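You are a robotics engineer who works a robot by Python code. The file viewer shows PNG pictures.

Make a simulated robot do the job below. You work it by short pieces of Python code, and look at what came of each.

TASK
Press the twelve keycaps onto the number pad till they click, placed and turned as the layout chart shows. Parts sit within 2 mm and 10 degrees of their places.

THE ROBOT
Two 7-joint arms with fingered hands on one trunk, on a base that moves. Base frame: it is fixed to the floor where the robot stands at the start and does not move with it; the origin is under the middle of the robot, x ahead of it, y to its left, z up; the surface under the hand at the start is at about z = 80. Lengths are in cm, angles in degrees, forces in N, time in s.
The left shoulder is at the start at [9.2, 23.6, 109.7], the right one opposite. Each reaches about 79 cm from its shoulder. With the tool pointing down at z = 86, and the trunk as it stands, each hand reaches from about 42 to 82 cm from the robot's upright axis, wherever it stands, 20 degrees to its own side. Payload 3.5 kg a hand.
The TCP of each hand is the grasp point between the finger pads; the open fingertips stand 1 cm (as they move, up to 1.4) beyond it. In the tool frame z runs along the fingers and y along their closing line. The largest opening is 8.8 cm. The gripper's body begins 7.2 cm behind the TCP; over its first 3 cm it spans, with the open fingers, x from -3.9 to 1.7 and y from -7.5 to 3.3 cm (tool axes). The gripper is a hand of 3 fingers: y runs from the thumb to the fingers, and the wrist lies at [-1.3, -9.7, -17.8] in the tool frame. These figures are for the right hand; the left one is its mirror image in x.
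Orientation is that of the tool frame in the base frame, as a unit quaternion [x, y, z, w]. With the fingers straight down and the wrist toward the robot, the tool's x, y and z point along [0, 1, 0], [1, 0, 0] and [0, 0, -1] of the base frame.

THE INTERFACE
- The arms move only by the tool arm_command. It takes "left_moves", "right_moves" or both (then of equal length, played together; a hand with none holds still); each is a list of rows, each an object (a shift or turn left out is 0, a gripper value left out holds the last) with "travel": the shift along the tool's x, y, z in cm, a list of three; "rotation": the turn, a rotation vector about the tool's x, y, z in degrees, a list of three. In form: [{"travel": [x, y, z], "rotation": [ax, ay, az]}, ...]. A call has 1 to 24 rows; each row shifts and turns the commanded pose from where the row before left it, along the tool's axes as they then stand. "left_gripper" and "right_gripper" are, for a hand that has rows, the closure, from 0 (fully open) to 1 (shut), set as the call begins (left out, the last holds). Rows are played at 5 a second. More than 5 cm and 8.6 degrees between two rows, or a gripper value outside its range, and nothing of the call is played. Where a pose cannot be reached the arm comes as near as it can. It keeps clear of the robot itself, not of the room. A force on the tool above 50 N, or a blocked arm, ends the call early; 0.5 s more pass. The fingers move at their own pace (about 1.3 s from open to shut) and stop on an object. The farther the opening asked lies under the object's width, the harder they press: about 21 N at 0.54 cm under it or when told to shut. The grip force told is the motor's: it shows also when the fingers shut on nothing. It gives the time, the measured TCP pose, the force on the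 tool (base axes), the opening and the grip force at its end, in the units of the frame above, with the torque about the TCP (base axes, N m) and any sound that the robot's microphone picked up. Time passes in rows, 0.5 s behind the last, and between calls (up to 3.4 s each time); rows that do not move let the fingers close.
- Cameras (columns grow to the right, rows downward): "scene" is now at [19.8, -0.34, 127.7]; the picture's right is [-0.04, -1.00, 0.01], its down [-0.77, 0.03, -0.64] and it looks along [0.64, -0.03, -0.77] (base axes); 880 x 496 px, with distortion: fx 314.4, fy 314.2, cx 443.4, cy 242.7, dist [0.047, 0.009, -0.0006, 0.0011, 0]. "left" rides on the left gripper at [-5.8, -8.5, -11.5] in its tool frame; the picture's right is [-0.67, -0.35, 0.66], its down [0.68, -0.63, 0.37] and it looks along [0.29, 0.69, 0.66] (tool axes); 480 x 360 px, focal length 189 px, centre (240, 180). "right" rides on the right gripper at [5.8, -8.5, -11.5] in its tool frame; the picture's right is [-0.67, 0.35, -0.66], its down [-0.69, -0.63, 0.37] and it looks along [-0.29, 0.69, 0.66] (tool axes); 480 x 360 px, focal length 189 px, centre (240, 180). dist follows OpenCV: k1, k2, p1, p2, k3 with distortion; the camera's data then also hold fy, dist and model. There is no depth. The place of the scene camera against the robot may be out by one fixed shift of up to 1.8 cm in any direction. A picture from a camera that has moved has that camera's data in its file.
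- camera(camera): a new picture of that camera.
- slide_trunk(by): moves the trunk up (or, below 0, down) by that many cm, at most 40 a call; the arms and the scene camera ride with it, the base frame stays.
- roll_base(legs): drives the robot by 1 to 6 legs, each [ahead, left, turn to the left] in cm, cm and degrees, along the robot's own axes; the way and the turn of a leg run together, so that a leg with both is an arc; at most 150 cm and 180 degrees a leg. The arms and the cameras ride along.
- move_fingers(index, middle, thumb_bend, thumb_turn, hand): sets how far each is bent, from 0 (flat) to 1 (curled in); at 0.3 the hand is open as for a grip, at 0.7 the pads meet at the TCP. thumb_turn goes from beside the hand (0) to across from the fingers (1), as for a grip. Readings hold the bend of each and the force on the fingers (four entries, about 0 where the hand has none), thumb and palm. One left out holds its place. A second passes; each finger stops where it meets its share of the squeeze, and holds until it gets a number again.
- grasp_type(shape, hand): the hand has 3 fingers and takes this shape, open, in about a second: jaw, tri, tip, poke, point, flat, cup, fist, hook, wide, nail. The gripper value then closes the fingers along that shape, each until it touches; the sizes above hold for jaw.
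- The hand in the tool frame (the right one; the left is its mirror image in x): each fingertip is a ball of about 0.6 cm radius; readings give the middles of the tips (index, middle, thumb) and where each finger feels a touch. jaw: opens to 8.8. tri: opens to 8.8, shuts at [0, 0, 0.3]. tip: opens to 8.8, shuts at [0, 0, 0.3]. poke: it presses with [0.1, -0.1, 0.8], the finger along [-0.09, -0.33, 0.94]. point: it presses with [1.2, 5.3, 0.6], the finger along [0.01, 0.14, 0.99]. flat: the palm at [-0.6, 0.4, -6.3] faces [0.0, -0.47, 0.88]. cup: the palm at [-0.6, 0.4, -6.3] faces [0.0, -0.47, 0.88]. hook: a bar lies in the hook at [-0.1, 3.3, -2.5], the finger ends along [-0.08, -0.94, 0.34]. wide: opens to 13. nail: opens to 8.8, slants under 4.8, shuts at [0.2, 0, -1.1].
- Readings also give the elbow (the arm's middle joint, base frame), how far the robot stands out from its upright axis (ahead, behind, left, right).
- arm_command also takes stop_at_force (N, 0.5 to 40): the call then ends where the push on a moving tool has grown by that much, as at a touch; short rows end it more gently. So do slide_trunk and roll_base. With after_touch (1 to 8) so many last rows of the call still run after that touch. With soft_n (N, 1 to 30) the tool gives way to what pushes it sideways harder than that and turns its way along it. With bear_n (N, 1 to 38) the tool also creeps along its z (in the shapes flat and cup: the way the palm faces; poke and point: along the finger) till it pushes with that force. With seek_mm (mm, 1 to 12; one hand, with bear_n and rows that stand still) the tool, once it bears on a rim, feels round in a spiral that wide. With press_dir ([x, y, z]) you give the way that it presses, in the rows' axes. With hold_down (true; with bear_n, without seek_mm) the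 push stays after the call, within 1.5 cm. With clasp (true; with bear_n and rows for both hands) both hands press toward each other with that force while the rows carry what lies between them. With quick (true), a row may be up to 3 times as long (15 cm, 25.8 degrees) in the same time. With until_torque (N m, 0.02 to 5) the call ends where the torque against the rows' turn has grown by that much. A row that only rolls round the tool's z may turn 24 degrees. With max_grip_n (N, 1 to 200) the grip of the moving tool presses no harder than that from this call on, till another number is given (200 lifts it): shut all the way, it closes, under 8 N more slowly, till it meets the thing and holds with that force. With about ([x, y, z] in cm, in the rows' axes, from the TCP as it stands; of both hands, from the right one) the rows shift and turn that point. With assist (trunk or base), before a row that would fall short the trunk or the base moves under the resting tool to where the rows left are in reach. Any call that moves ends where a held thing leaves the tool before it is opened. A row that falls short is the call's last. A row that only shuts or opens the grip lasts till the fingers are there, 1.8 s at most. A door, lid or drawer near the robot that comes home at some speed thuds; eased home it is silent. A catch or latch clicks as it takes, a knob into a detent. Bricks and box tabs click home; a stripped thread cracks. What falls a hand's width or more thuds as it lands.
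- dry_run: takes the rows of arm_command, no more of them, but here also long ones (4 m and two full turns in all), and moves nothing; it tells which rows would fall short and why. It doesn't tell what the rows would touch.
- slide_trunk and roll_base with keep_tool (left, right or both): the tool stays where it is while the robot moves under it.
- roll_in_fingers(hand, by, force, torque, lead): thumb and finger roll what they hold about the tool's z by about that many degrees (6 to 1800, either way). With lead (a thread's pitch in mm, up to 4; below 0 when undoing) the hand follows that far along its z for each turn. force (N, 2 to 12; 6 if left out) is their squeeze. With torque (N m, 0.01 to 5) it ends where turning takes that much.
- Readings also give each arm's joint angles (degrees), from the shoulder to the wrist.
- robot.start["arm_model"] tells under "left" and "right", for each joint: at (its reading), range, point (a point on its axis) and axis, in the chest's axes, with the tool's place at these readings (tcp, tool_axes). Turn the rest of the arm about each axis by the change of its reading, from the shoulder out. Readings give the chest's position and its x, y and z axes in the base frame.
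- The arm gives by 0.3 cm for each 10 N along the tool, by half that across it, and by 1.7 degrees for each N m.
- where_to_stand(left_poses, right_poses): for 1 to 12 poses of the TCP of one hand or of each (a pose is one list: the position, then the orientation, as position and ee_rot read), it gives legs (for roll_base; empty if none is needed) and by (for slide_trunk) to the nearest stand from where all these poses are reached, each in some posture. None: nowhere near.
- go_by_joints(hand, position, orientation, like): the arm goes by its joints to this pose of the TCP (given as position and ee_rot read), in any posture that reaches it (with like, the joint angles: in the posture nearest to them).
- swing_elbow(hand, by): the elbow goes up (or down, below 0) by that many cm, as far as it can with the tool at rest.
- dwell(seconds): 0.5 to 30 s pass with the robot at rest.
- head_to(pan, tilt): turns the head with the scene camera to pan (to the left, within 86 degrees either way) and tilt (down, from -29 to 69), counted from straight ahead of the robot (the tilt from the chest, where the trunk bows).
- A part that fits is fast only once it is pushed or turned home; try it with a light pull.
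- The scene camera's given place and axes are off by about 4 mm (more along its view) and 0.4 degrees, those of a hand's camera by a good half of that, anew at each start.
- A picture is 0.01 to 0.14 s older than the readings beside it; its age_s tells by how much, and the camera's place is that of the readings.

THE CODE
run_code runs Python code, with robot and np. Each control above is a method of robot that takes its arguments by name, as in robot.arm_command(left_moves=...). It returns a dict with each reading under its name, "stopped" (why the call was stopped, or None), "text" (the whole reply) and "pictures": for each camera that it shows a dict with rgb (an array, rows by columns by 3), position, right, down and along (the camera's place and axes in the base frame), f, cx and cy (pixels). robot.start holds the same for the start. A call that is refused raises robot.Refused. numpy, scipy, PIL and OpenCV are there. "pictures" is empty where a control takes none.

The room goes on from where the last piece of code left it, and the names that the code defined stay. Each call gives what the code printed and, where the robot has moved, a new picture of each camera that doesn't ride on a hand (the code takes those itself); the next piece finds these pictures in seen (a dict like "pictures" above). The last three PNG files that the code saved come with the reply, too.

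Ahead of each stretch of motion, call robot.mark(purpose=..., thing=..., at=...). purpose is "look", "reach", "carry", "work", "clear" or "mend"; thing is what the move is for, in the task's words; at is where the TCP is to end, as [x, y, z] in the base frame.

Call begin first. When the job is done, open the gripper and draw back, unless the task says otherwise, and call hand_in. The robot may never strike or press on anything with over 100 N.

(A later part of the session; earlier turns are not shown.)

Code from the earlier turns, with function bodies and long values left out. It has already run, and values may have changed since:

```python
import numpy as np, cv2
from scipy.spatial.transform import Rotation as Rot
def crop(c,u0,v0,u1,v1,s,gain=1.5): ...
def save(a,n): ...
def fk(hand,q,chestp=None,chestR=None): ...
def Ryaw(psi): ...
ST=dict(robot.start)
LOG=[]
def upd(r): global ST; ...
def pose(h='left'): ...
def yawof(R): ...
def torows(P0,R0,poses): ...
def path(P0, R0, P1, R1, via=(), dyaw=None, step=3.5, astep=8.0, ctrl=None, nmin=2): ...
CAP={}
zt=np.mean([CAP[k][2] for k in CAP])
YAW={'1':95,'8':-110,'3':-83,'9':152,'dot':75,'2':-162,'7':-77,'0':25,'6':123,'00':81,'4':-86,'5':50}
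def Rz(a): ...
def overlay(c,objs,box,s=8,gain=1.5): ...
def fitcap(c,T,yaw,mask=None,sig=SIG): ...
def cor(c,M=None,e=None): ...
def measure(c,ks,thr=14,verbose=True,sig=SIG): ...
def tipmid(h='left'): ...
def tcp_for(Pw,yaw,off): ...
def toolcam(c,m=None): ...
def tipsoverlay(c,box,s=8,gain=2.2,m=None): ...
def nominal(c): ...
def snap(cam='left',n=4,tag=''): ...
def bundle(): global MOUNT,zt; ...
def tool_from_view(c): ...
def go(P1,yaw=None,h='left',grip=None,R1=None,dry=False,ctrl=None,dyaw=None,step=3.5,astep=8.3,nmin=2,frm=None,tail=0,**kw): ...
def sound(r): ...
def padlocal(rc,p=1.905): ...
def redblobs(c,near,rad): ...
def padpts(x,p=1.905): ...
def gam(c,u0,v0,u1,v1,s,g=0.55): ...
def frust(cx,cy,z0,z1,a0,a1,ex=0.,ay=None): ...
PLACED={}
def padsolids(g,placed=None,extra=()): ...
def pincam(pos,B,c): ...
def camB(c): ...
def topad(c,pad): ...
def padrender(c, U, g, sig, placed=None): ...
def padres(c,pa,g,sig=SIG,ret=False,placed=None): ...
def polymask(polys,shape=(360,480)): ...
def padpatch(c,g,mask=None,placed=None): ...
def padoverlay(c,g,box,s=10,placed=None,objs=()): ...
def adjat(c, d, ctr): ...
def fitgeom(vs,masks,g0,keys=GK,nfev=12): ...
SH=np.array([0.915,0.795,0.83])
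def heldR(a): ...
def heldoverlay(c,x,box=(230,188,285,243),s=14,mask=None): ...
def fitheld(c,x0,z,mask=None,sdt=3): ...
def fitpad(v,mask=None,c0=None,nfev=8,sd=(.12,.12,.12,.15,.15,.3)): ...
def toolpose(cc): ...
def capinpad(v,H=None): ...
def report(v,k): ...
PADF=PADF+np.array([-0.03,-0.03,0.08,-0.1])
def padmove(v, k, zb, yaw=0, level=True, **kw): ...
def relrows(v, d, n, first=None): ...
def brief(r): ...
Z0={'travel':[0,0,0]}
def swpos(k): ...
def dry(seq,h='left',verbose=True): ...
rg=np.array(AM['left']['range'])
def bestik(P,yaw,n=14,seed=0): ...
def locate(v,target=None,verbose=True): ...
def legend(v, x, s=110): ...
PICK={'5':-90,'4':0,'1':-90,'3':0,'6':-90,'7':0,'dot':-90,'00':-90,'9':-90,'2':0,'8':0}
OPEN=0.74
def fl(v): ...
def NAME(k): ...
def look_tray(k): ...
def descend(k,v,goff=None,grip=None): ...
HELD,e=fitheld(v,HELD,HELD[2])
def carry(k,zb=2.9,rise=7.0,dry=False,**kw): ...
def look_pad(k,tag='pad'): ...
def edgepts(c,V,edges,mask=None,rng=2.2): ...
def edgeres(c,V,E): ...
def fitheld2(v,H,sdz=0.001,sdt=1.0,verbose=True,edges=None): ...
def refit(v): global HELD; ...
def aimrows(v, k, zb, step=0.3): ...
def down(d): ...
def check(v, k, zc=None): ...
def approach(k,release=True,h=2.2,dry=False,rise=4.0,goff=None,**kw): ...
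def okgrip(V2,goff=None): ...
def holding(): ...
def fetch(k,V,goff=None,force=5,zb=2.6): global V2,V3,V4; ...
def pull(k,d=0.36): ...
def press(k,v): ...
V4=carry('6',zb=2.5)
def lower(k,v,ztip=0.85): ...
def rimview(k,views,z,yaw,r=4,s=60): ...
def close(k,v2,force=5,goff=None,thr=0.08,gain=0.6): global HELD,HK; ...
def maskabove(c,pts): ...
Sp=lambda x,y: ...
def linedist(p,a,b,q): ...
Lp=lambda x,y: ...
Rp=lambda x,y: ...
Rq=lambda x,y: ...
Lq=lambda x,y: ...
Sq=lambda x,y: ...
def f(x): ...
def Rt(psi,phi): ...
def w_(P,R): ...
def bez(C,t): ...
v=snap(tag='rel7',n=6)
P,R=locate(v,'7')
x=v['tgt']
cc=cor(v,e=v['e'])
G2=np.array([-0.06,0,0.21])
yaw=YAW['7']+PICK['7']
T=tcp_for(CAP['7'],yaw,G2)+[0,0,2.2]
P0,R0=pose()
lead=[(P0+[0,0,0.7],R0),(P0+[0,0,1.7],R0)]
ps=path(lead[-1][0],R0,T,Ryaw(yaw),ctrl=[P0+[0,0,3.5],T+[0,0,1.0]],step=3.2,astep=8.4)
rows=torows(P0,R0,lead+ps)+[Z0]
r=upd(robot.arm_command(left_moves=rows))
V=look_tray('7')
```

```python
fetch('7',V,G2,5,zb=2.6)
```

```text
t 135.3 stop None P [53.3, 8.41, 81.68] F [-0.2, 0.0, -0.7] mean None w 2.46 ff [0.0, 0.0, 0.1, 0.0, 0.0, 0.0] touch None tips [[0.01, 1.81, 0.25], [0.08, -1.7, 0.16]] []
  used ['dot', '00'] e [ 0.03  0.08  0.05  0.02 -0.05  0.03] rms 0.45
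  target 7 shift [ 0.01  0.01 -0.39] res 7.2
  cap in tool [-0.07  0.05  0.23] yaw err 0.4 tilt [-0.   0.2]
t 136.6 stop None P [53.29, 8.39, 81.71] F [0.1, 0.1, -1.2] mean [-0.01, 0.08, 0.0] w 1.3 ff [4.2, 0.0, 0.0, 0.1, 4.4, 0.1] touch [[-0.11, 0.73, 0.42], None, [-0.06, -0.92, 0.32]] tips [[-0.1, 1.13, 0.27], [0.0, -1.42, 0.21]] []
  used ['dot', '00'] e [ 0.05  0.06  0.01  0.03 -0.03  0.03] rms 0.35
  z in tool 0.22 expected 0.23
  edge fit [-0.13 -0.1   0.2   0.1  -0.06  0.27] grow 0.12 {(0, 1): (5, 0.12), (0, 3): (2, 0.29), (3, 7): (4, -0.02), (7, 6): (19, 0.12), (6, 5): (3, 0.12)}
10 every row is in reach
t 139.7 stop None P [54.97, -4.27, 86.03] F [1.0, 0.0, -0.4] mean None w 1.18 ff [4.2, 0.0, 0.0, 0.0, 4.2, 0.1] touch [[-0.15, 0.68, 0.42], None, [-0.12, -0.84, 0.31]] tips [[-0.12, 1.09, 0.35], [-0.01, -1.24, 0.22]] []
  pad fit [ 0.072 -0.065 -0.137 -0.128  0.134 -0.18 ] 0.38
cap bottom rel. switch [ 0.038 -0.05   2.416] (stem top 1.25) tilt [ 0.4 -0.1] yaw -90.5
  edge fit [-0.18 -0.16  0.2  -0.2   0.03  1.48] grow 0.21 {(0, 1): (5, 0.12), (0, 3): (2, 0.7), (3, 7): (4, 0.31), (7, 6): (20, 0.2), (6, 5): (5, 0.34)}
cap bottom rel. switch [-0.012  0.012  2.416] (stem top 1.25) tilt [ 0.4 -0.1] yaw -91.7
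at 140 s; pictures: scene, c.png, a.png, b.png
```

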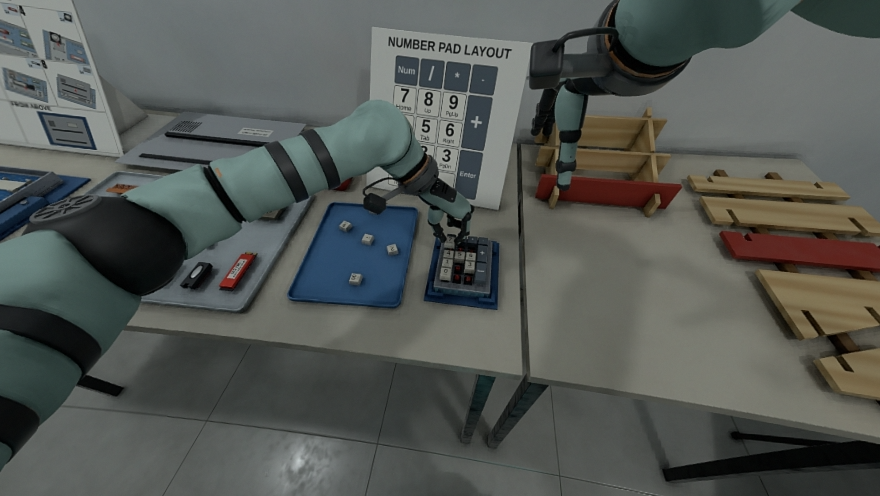

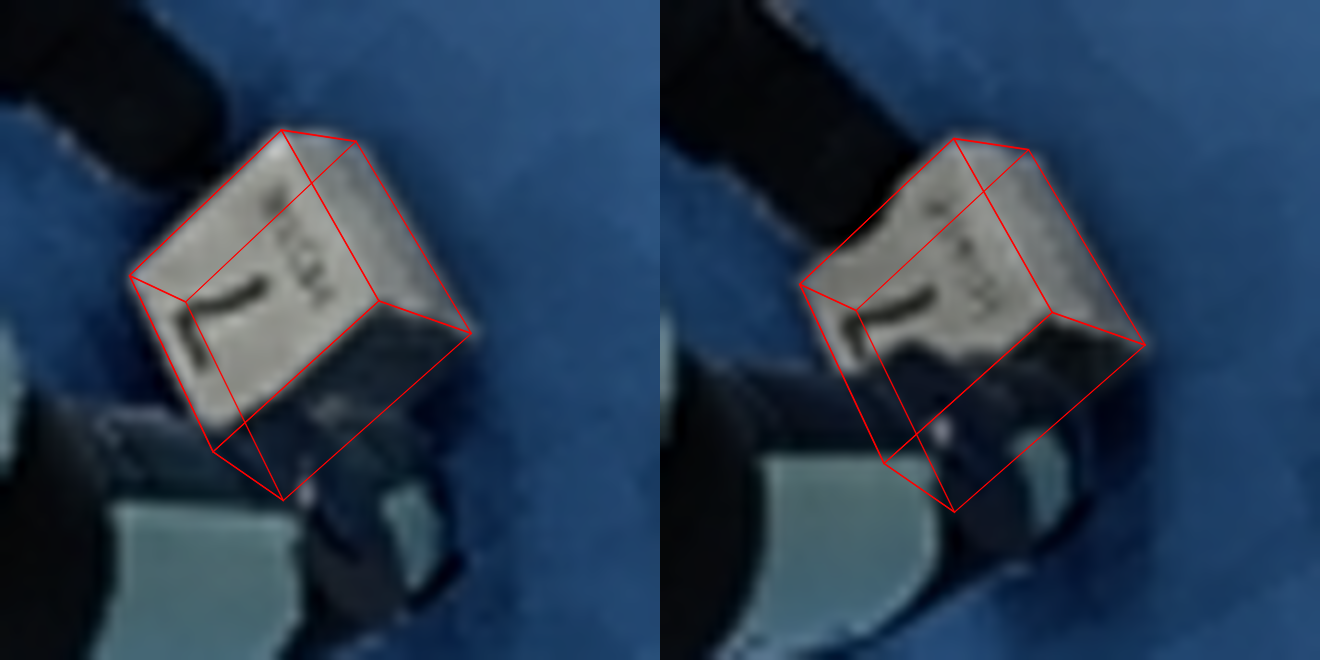

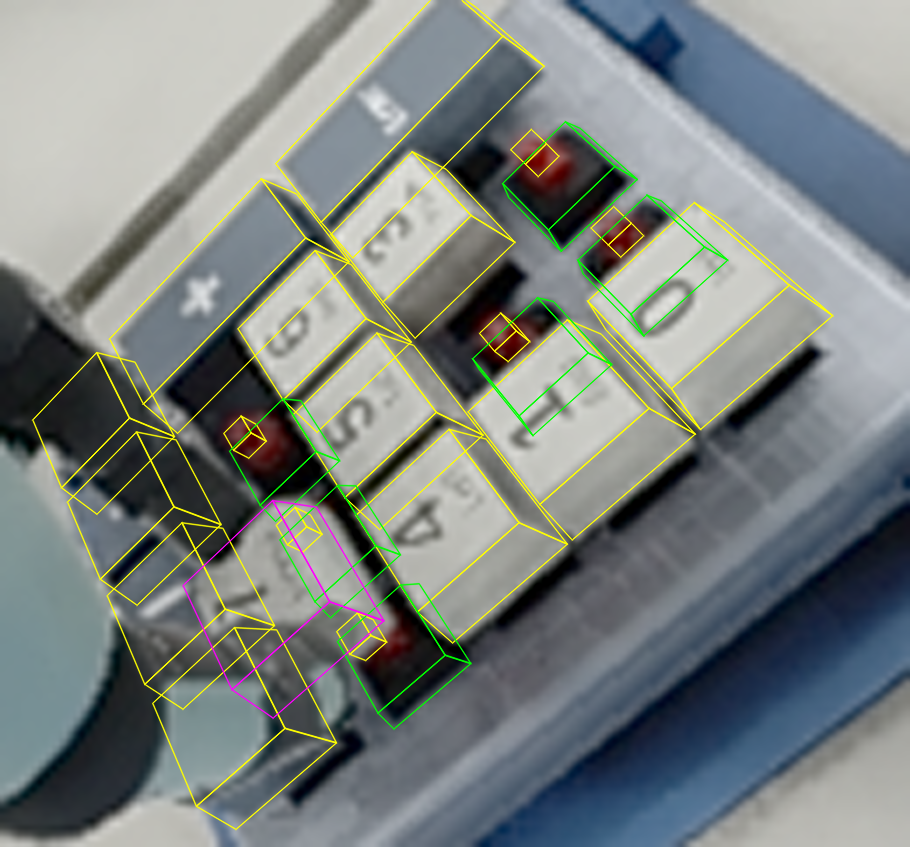

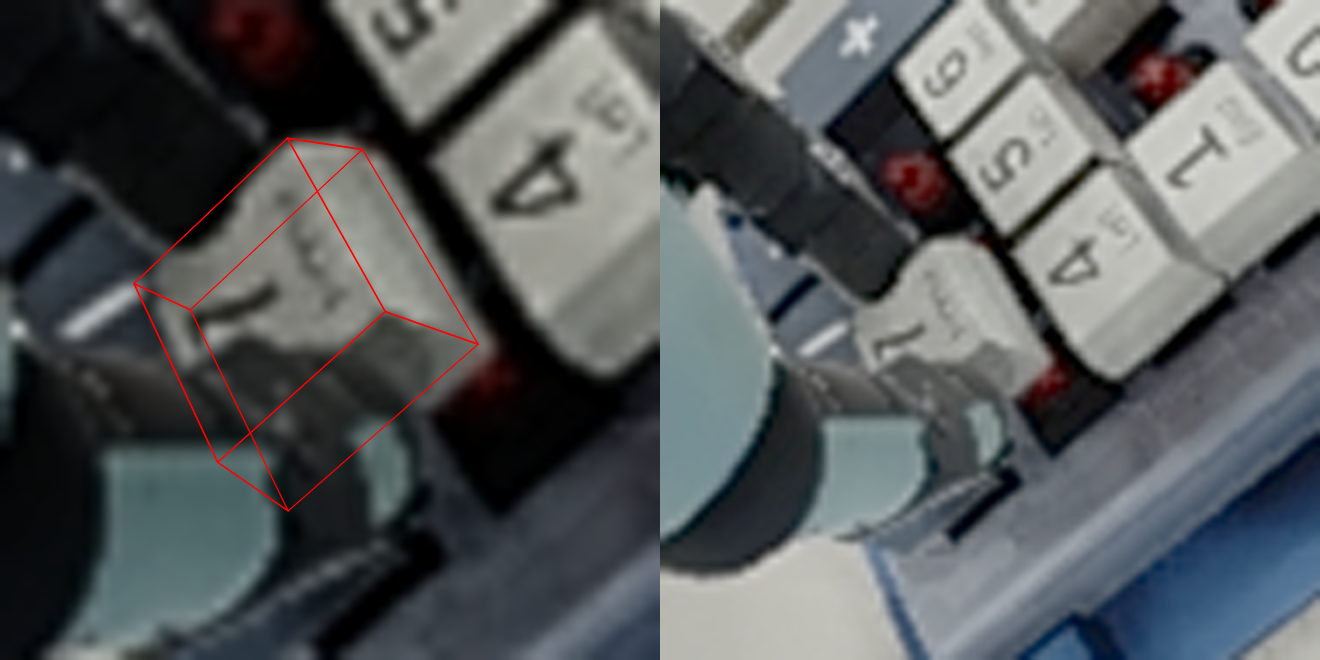

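```python
r,V5=press('7',V4)
```

```text
move [ 0.01 -0.01 -0.97] [-0.1 -0.4  1.7]
t 142.5 stop stopped in row 11 (left hand): the force on the tool changed by as much as was asked; the commanded pose now lies on the row's line, as far along as the tool got P [55.02, -4.28, 84.58] F [-0.8, -1.1, 3.2] mean None w 1.16 ff [5.4, 0.0, 0.1, 0.1, 4.6, 0.1] touch [[-0.11, 0.82, 0.43], None, [-0.14, -0.94, 0.3]] tips [[-0.12, 1.09, 0.35], [-0.2, -1.29, 0.21]] ['heard: snap']
cap bottom rel. switch [0.043 0.029 1.025] (stem top 1.25) tilt [-0.2  0. ] yaw -90.1
  edge fit [-0.18 -0.07  0.1   0.03 -0.04  5.23] grow 0.17 {(0, 1): (5, 0.12), (0, 3): (2, 0.69), (3, 7): (2, 0.18), (7, 6): (10, -0.16), (6, 5): (5, 0.28)}
  seated? cap top vs its place [ 0.04 -0.06  0.  ] z in tool 0.1
at 142 s; pictures: scene, b.png
```

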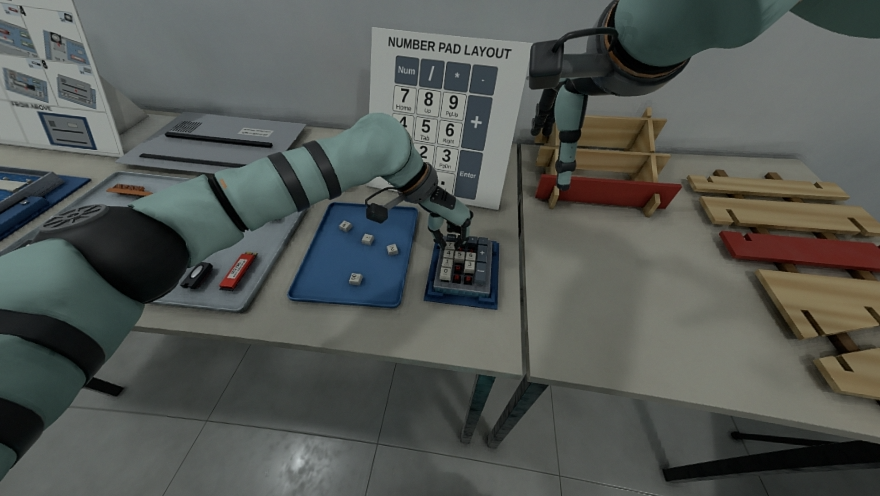

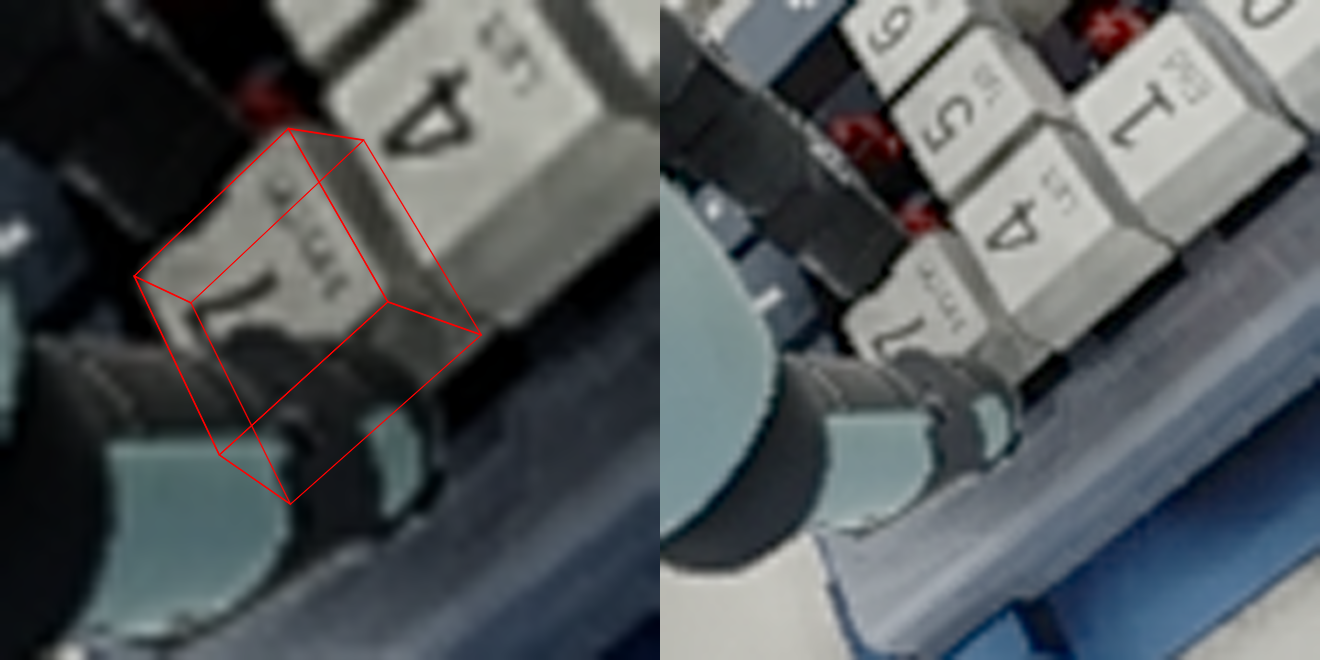

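```python
V6=pull('7',0.3)
for pk in (-90,-180,0):
    y=YAW['00']+pk
    print('PICK',pk)
    dry([(CAP['00']+[0,0,3],y),(CAP['00']+[0,0,.2],y),(swpos('00')+[0,0,5],PADF[3]+pk),(swpos('00')+[0,0,2.2],PADF[3]+pk)])
```

```text
t 143.8 stop None P [54.97, -4.46, 84.77] F [0.7, -1.0, -1.5] mean [0.4, -0.91, -0.78] w 0.93 ff [4.6, 0.0, 0.1, 0.0, 3.7, 0.0] touch [[-0.11, 0.79, 0.58], None, [0.02, -0.9, 0.41]] tips [[-0.12, 1.09, 0.35], [-0.17, -1.3, 0.36]] []
cap bottom rel. switch [-0.009 -0.017  1.14 ] (stem top 1.25) tilt [-0.2  0.1] yaw -90.2
  edge fit [-0.15 -0.14  0.21  0.05 -0.13  3.76] grow 0.16 {(0, 1): (5, 0.12), (0, 3): (2, 0.92), (3, 7): (2, 0.05), (7, 6): (11, -0.14), (6, 5): (5, 0.22)}
  seated? cap top vs its place [ 0.02 -0.04  0.  ] z in tool 0.21
PICK -90
[([51.0, 12.0, 84.0], -10), ([51.0, 12.0, 82.0], -10), ([49.0, -5.0, 87.0], -100), ([49.0, -5.0, 85.0], -100)] 6 -> every row is in reach
PICK -180
[([51.0, 12.0, 84.0], -100), ([51.0, 12.0, 82.0], -100), ([49.0, -5.0, 87.0], -190), ([49.0, -5.0, 85.0], -190)] 6 -> left hand would fall short: row 18, 19, 20, 21, 22 (row 18: joint 5 at its end (1 is at the shoulder); short by 2.1 cm and 10.0 degrees; another posture of the arm reaches the last pose; with assist the robot looks for a place from which the rows are in reach)
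PICK 0
[([51.0, 12.0, 84.0], 80), ([51.0, 12.0, 82.0], 80), ([49.0, -5.0, 87.0], -10), ([49.0, -5.0, 85.0], -10)] 6 -> every row is in reach
at 144 s; pictures: scene, c.png
```

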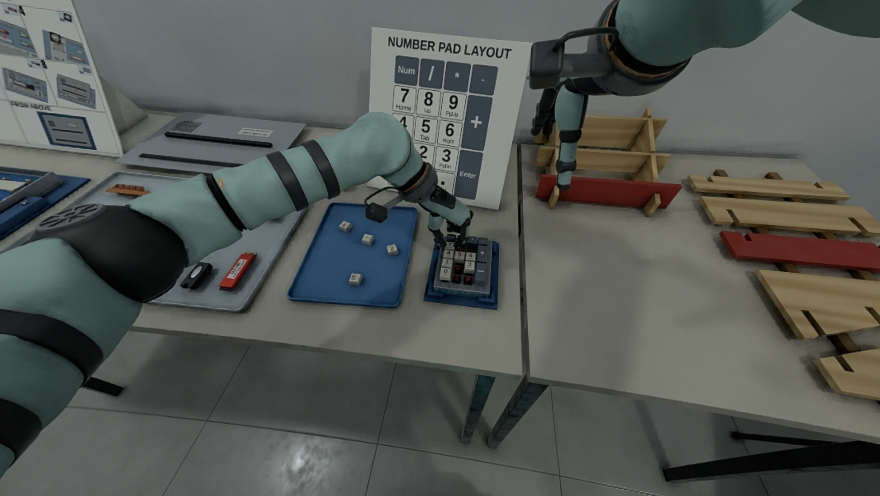

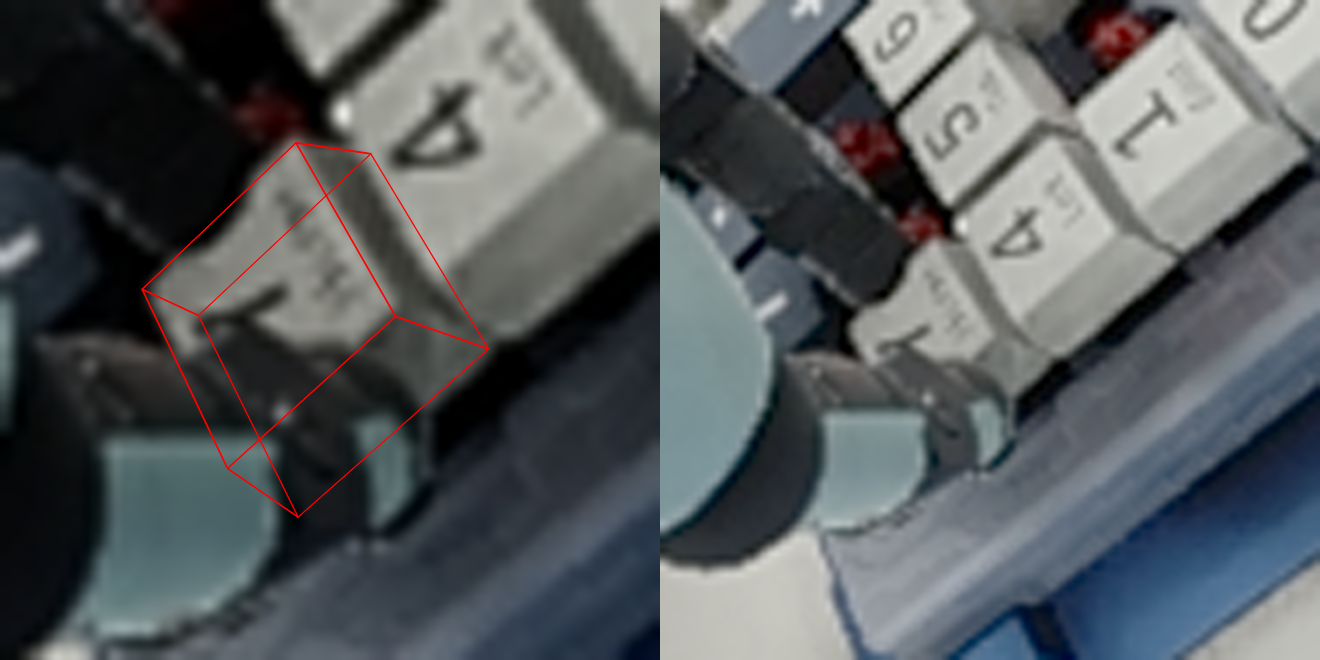

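```python
PLACED['7']=1
def dryfull(seq,h='left'):
    P0,R0=pose(h);y0=yawof(R0);poses=[];Pp=P0;n=max(1,24//len(seq))
    for P,y in seq:
        for i in range(1,n+1):poses.append((Pp+(np.array(P)-Pp)*i/n,Ryaw(y0+(y-y0)*i/n)))
        Pp=np.array(P);y0=y
    return robot.dry_run(**{h+'_moves':torows(P0,R0,poses)})
r=dryfull([(CAP['00']+[0,0,3],80),(CAP['00']+[0,0,.2],80)]);print(r['text']);print([k for k in r])
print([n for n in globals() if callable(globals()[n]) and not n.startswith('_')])
```

```text
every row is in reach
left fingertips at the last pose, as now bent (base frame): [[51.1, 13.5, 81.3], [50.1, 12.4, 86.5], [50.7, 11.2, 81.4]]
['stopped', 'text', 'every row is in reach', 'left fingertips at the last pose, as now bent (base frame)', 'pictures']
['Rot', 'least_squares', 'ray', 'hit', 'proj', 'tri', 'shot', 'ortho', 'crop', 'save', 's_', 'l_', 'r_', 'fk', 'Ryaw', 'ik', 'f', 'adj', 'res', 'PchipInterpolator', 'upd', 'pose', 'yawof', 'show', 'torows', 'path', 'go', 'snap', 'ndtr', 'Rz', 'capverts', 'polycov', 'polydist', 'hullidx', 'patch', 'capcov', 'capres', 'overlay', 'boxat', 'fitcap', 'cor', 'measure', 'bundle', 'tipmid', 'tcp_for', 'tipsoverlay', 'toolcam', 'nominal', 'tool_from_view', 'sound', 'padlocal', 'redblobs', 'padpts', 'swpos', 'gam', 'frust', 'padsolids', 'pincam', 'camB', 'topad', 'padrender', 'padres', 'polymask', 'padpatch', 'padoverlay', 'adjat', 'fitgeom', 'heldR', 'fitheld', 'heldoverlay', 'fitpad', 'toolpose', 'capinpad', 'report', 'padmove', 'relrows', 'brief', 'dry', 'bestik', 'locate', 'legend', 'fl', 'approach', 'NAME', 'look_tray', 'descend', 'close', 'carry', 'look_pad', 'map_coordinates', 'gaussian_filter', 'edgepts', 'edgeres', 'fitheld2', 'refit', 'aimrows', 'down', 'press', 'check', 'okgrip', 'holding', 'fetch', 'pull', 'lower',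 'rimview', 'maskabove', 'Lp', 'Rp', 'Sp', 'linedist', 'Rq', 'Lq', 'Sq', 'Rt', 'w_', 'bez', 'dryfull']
at 144 s; pictures: scene
```

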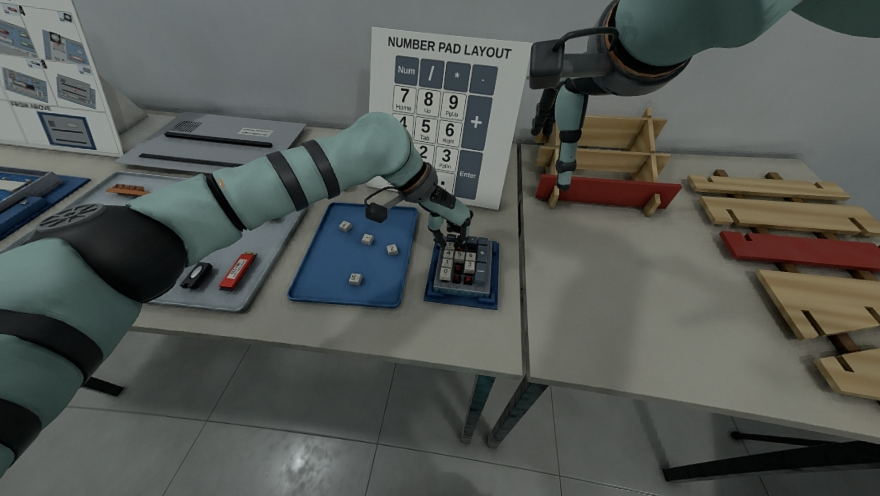

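```python
print(ST['left_elbow'] if 'left_elbow' in ST else [k for k in ST])
for l in LOG:
    if 'left_ee_rot' in l:
        y=yawof(Rot.from_quat(l['left_ee_rot']).as_matrix())
        if y>25:print(l['t'],round(y),l['left_position'],l.get('left_elbow'))
print(ST['right_position'],ST.get('right_elbow'))
```

```text
[38.69, 27.19, 103.35]
83.5 32 [55.02, 13.91, 84.18] [36.18, 36.98, 106.08]
84.8 32 [54.99, 13.75, 81.95] [36.04, 36.52, 104.33]
85.9 32 [54.83, 13.92, 81.64] [35.96, 36.77, 104.52]
[49.32, -14.5, 106.63] [29.92, -42.65, 121.52]
at 144 s; pictures: none, as the robot has not moved
```

```python
for nm,P,y in [('00',CAP['00']+[0,0,.2],80),('00',CAP['00']+[0,0,.2],-10),('9',CAP['9']+[0,0,.2],63),('dot',CAP['dot']+[0,0,.2],-17),('dot',CAP['dot']+[0,0,.2],73),('pad00',swpos('00')+[0,0,2.2],-10),('paddot',swpos('dot')+[0,0,2.2],-100),('pad9',swpos('9')+[0,0,2.2],-100),('2',CAP['2']+[0,0,.2],-163),('8',CAP['8']+[0,0,.2],-111)]:
    e,m,j,q,el=bestik(P,y);pts=fk('left',q)[2]
    print(nm,y,'err %.2f margin %.0f j%d'%(e,m,j),q.round(0),'elbow',el.round(0),'wrist',pts[5].round(0))
print(rg)
```

```text
00 80 err 0.03 margin 1 j7 [ 133.   13. -145.   91.  140.  -69.  171.] elbow [ 36.  14. 123.] wrist [48.  3. 99.]
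00 -10 err 0.00 margin 26 j4 [  51.   45.  -44.  118.   62. -101.   87.] elbow [29. 40. 93.] wrist [42. 15. 99.]
9 63 err 0.00 margin 24 j6 [  64.   10.  -20.   66.   43. -140.  137.] elbow [34. 22. 92.] wrist [58.  8. 99.]
dot -17 err 0.00 margin 49 j4 [ 73.  49. -64.  95.  67. -71.  71.] elbow [ 34.  39. 102.] wrist [51. 15. 99.]
dot 73 err 0.00 margin 14 j2 [  62.   -9.   -1.   66.   19. -147.  141.] elbow [31. 14. 91.] wrist [56.  2. 99.]
pad00 -10 err 0.00 margin 39 j4 [  87.   28.  -76.  105.   73. -102.  118.] elbow [ 39.  26. 104.] wrist [ 40.  -2. 102.]
paddot -100 err 0.00 margin 43 j5 [ 88.  31. -73.  83. 121. -64. -21.] elbow [ 39.  28. 105.] wrist [ 52.   2. 102.]
pad9 -100 err 0.00 margin 39 j5 [ 87.  22. -66.  62. 125. -75. -30.] elbow [ 39.  23. 104.] wrist [ 57.   1. 102.]
2 -163 err 1.03 margin 10 j4 [  92.    8.  -53.   12.  144. -141.  -86.] elbow [ 38.  16. 105.] wrist [ 65.   8. 100.]
8 -111 err 3.79 margin 9 j4 [ 90.  19. -61.  11. 142. -99. -75.] elbow [ 39.  21. 105.] wrist [ 67.  20. 100.]
[[ -66.  170.]
 [ -23.  147.]
 [-147.  147.]
 [   2.  144.]
 [-164.  164.]
 [-164.  164.]
 [-172.  172.]]
at 144 s; pictures: none, as the robot has not moved
```

```python
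PICK['00']=0
def approach2(k,release=True,h=2.2,rise=4.0,goff=G2,dry=False,**kw):
    yaw=YAW[k]+PICK[k];T=tcp_for(CAP[k],yaw,goff)+[0,0,h];P0,R0=pose();y0=yawof(R0)
    P1=P0+[0,0,1.1];C=[P1,P0+[0,0,rise+1],np.r_[T[:2],P0[2]+rise*0.8],T]
    n=22 if release else 23
    ps=[(P1,R0)]
    for i in range(1,n+1):
        t=i/n;u=0.6*t+0.4*t*t*(3-2*t)
        Q=C
        while len(Q)>1:Q=[a*(1-u)+b*u for a,b in zip(Q[:-1],Q[1:])]
        ps.append((Q[0],Ryaw(y0+(yaw-y0)*t)))
    rows=([Z0] if release else [])+torows(P0,R0,ps)
    t=robot.dry_run(left_moves=rows)['text'].split('\nleft fingertips')[0];print(len(rows),max(np.linalg.norm(r.get('rotation',[0,0,0])) for r in rows),t)
    if dry or 'every row' not in t:return None
    robot.mark(purpose='reach',thing='keycap '+NAME(k),at=fl(T-[0,0,h]))
    r=upd(robot.arm_command(left_moves=rows,left_gripper=OPEN,**kw));brief(r);print(r['left_elbow'],r['left_joint angles'])
    return look_tray(k)
V=approach2('00')
```

```text
24 8.122715306839432 every row is in reach
t 150.1 stop None P [50.86, 12.3, 83.89] F [-0.1, -0.4, 0.4] mean None w 2.34 ff [0.0, 0.0, 0.0, 0.0, 0.1, 0.0] touch None tips [[0.03, 1.77, 0.27], [0.02, -1.78, 0.31]] []
[35.44, 15.58, 125.06] [135.6, 17.7, -141.9, 94.5, 138.5, -72.7, 172.9]
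  used ['8', '9', 'dot', '2'] e [ 0.11 -0.05 -0.01 -0.02 -0.03  0.04] rms 0.54
  target 00 shift [-0.03 -0.01 -1.35] res 6.9
  cap in tool [0.18 0.02 2.41] yaw err 1.7
at 150 s; pictures: scene, a.png, b.png
```

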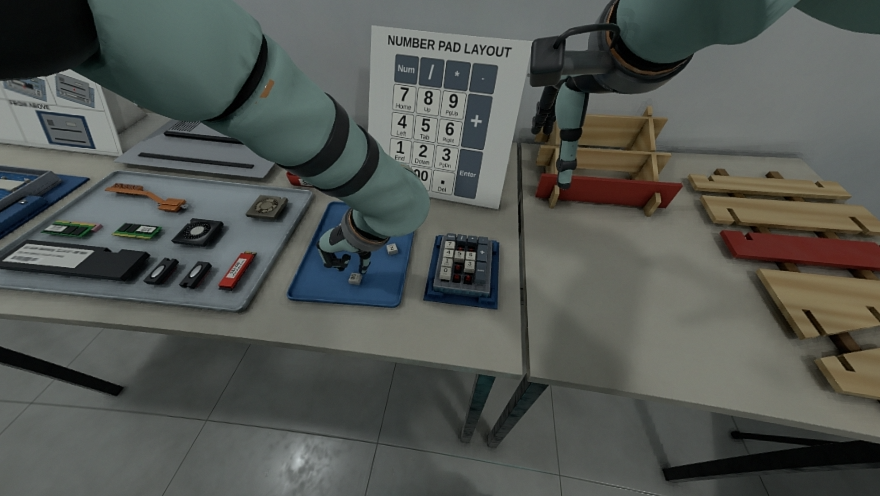

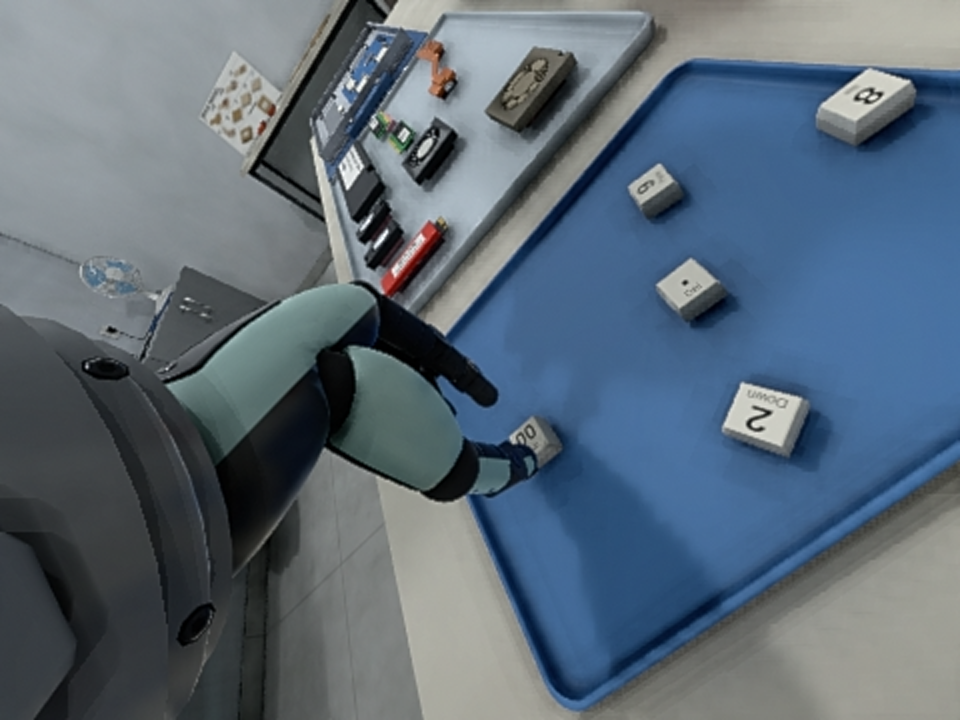

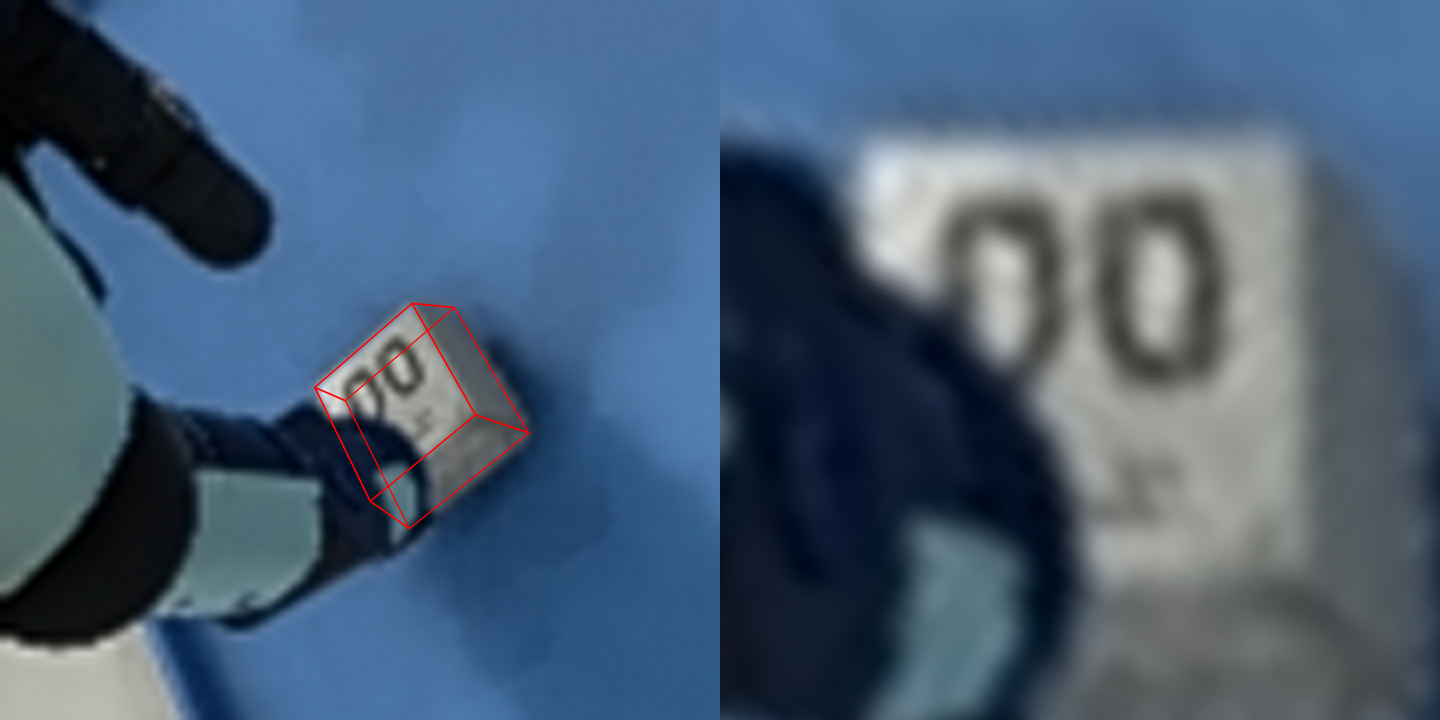

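```python
V00=V
x=V['tgt'];yaw=x[2];T=tcp_for(np.r_[x[:2],zt],yaw,G2);P,R=tool_from_view(V)
r=go(T,yaw,frm=(P,R),ctrl=[np.r_[T[:2],P[2]-.2],T+[0,0,.8]],step=0.75,tail=1,dry=True)
if r.get('every row is in reach') is not None or 'every row' in r['text']:
    fetch('00',V,G2,5,zb=2.6)
```

```text
6 every row is in reach
left fingertips at the last pose, as now bent (base frame): [[50.9, 14.3, 81.4], [49.8, 12.3, 85.7], [50.1, 10.8, 81.3]]
t 151.4 stop None P [50.57, 12.42, 81.67] F [0.4, -0.1, 0.4] mean None w 2.34 ff [0.1, 0.1, 0.0, 0.0, 0.0, 0.0] touch None tips [[0.03, 1.77, 0.27], [0.02, -1.78, 0.31]] []
  used ['9', 'dot', '2'] e [ 0.04 -0.07  0.08  0.01 -0.04  0.09] rms 0.61
  target 00 shift [ 0.04 -0.01  1.04] res 5.7
  cap in tool [-0.27 -0.03  0.23] yaw err -1.4 tilt [0.  0.2]
t 152.8 stop None P [50.73, 12.52, 81.63] F [-0.7, -0.2, 0.8] mean [-0.04, -0.03, 0.4] w 0.93 ff [5.4, 0.0, 0.0, 0.0, 5.5, 0.1] touch [[0.03, 0.86, 0.39], None, [-0.04, -0.81, 0.43]] tips [[-0.01, 1.1, 0.43], [0.06, -1.16, 0.28]] []
  used ['9', 'dot', '2'] e [ 0.04 -0.12 -0.   -0.05 -0.02  0.05] rms 0.59
  z in tool 0.22 expected 0.23
  edge fit [-0.1   0.1   0.2   0.07 -0.05 -1.2 ] grow 0.06 {(0, 1): (5, 0.01), (0, 3): (2, 0.04), (3, 7): (3, -0.22), (7, 6): (14, 0.06), (6, 5): (1, -0.28)}
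15 every row is in reach
t 156.1 stop None P [48.76, -4.95, 86.09] F [-0.6, -0.5, -0.2] mean None w 0.91 ff [5.1, 0.0, 0.0, 0.0, 5.2, 0.0] touch [[0.02, 0.89, 0.44], None, [-0.06, -0.7, 0.39]] tips [[-0.01, 1.1, 0.43], [0.06, -1.16, 0.28]] []
  pad fit [0.137 0.087 0.039 0.024 0.261 0.436] 0.26
cap bottom rel. switch [0.033 0.064 2.601] (stem top 1.25) tilt [ 0.5 -0.2] yaw 1.7
  edge fit [-0.12  0.    0.2  -0.22  0.1  -0.54] grow 0.18 {(0, 1): (5, 0.07), (0, 3): (2, 0.57), (3, 7): (4, 0.25), (7, 6): (19, 0.15), (6, 5): (5, 0.32)}
cap bottom rel. switch [-0.062  0.036  2.602] (stem top 1.25) tilt [ 0.5 -0.2] yaw 1.0
at 156 s; pictures: scene, c.png, a.png, b.png
```

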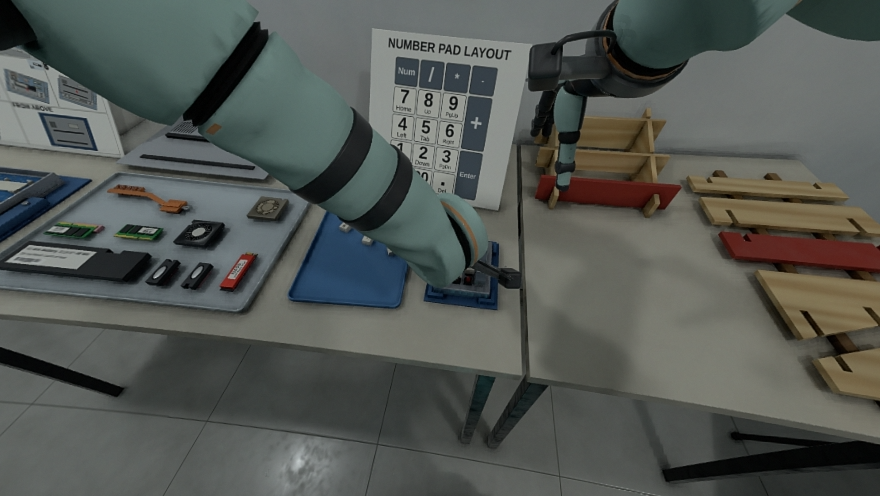

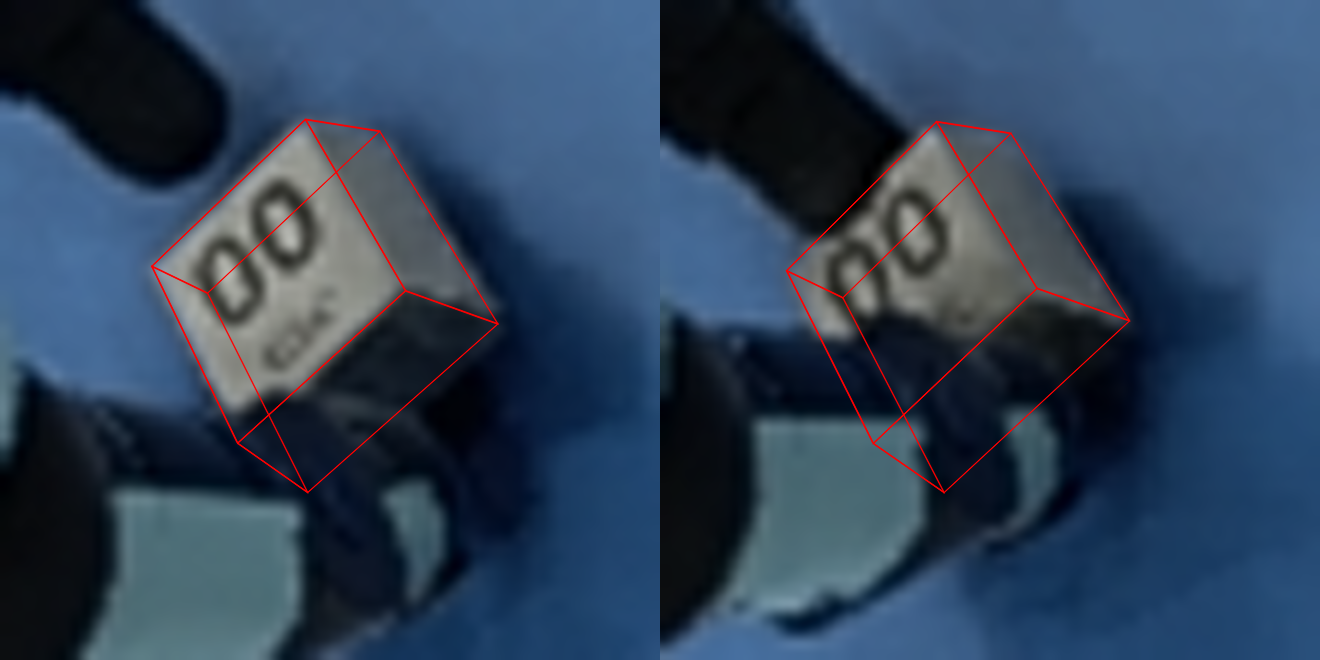

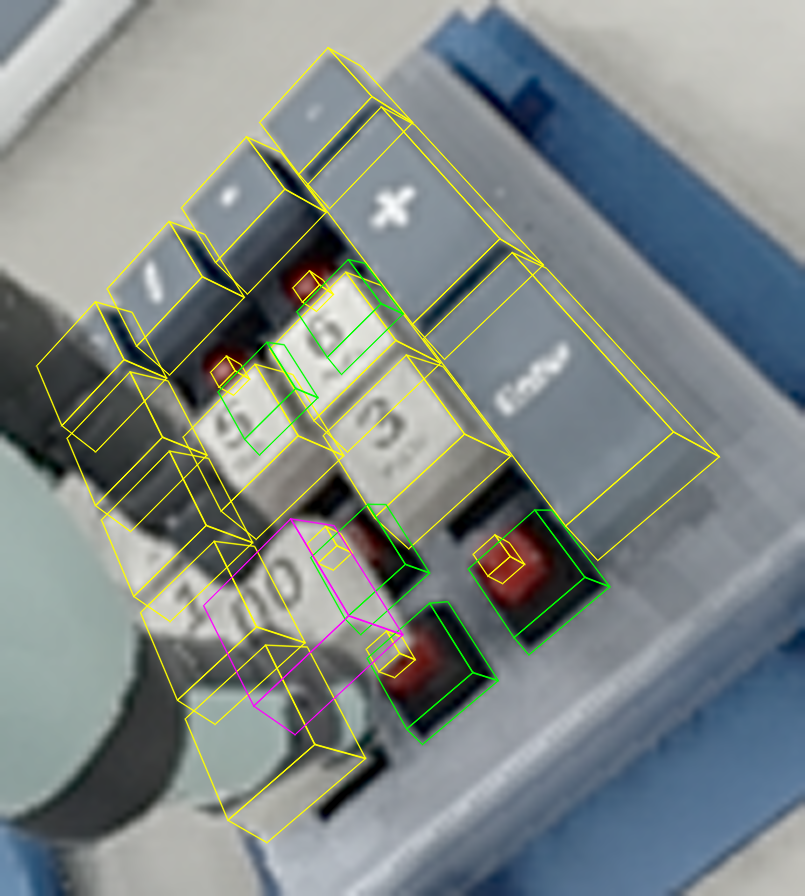

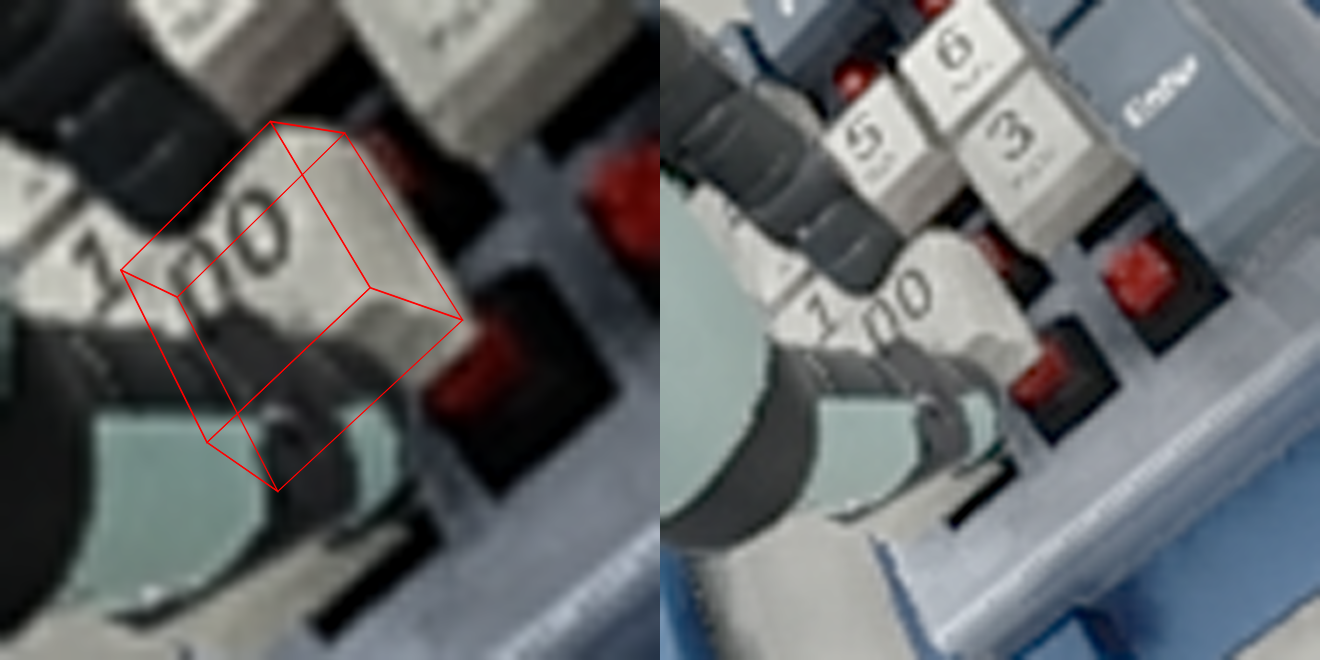

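```python
HELD[1]=0.07
r,V5=press('00',V4)
```

```text
move [ 0.03 -0.03 -1.15] [-0.2 -0.5 -1. ]
t 158.9 stop stopped in row 11 (left hand): the force on the tool changed by as much as was asked; the commanded pose now lies on the row's line, as far along as the tool got P [48.82, -5.08, 84.59] F [0.7, 1.7, 3.0] mean None w 0.92 ff [6.2, 0.0, 0.1, 0.0, 5.8, 0.0] touch [[-0.07, 0.88, 0.33], None, [-0.07, -0.81, 0.37]] tips [[-0.01, 1.1, 0.43], [0.06, -1.16, 0.28]] ['heard: snap']
cap bottom rel. switch [ 0.08  -0.097  0.991] (stem top 1.25) tilt [0.  0.2] yaw -0.3
  edge fit [-0.05 -0.03  0.06 -0.26  0.12 -0.02] grow 0.16 {(0, 1): (5, -0.41), (0, 3): (2, 0.59), (3, 7): (4, 0.26), (7, 6): (20, 0.12), (6, 5): (5, 0.3)}
  seated? cap top vs its place [ 0.02 -0.02  0.  ] z in tool 0.06
at 159 s; pictures: scene, b.png
```

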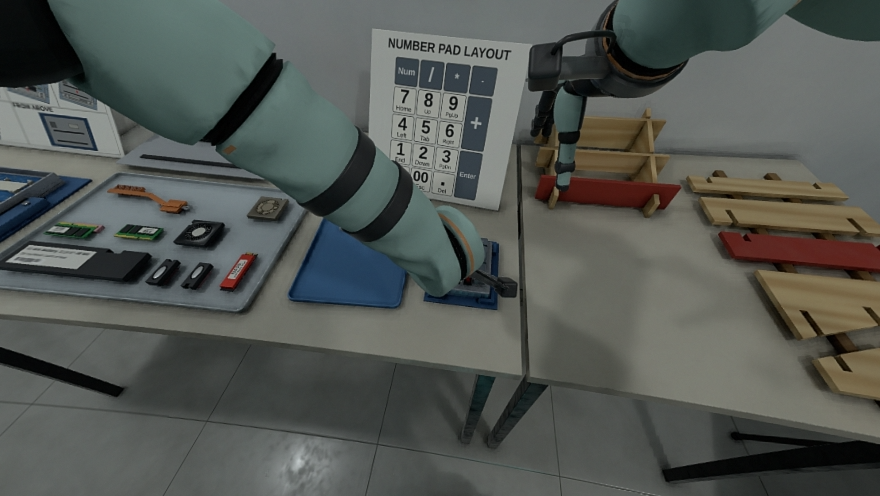

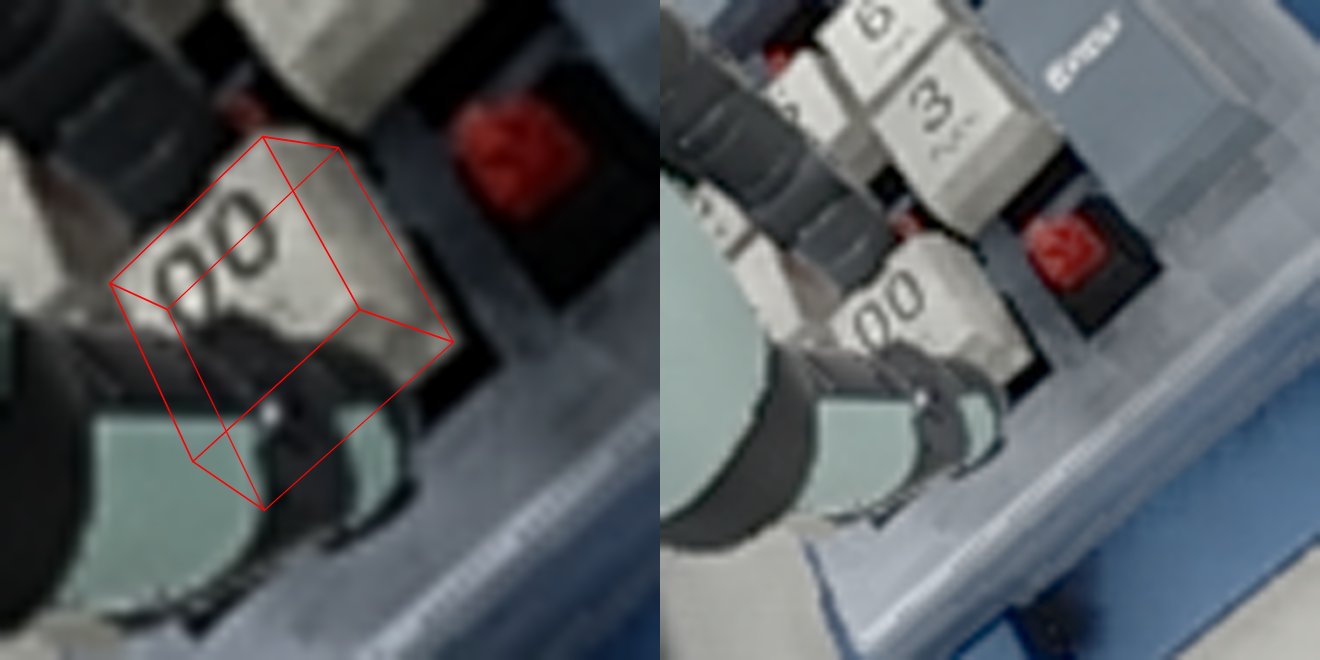

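```python
V6=pull('00',0.32)
```

```text
t 159.9 stop None P [48.75, -5.14, 84.87] F [-0.5, 1.5, -0.6] mean [0.23, 1.03, -1.52] w 0.84 ff [3.8, 0.0, 0.0, 0.0, 3.8, 0.0] touch [[-0.02, 0.84, 0.53], None, [-0.02, -0.73, 0.42]] tips [[-0.01, 1.1, 0.43], [0.06, -1.16, 0.28]] []
cap bottom rel. switch [ 0.088 -0.138  1.321] (stem top 1.25) tilt [-0.   0.2] yaw -0.5
  edge fit [-0.01 -0.04  0.39 -0.14  0.05 -0.67] grow 0.12 {(0, 1): (4, -0.3), (0, 3): (2, 0.65), (3, 7): (4, 0.14), (7, 6): (19, 0.08), (6, 5): (5, 0.25)}
  seated? cap top vs its place [ 0.02 -0.02  0.  ] z in tool 0.39
at 160 s; pictures: scene, c.png
```

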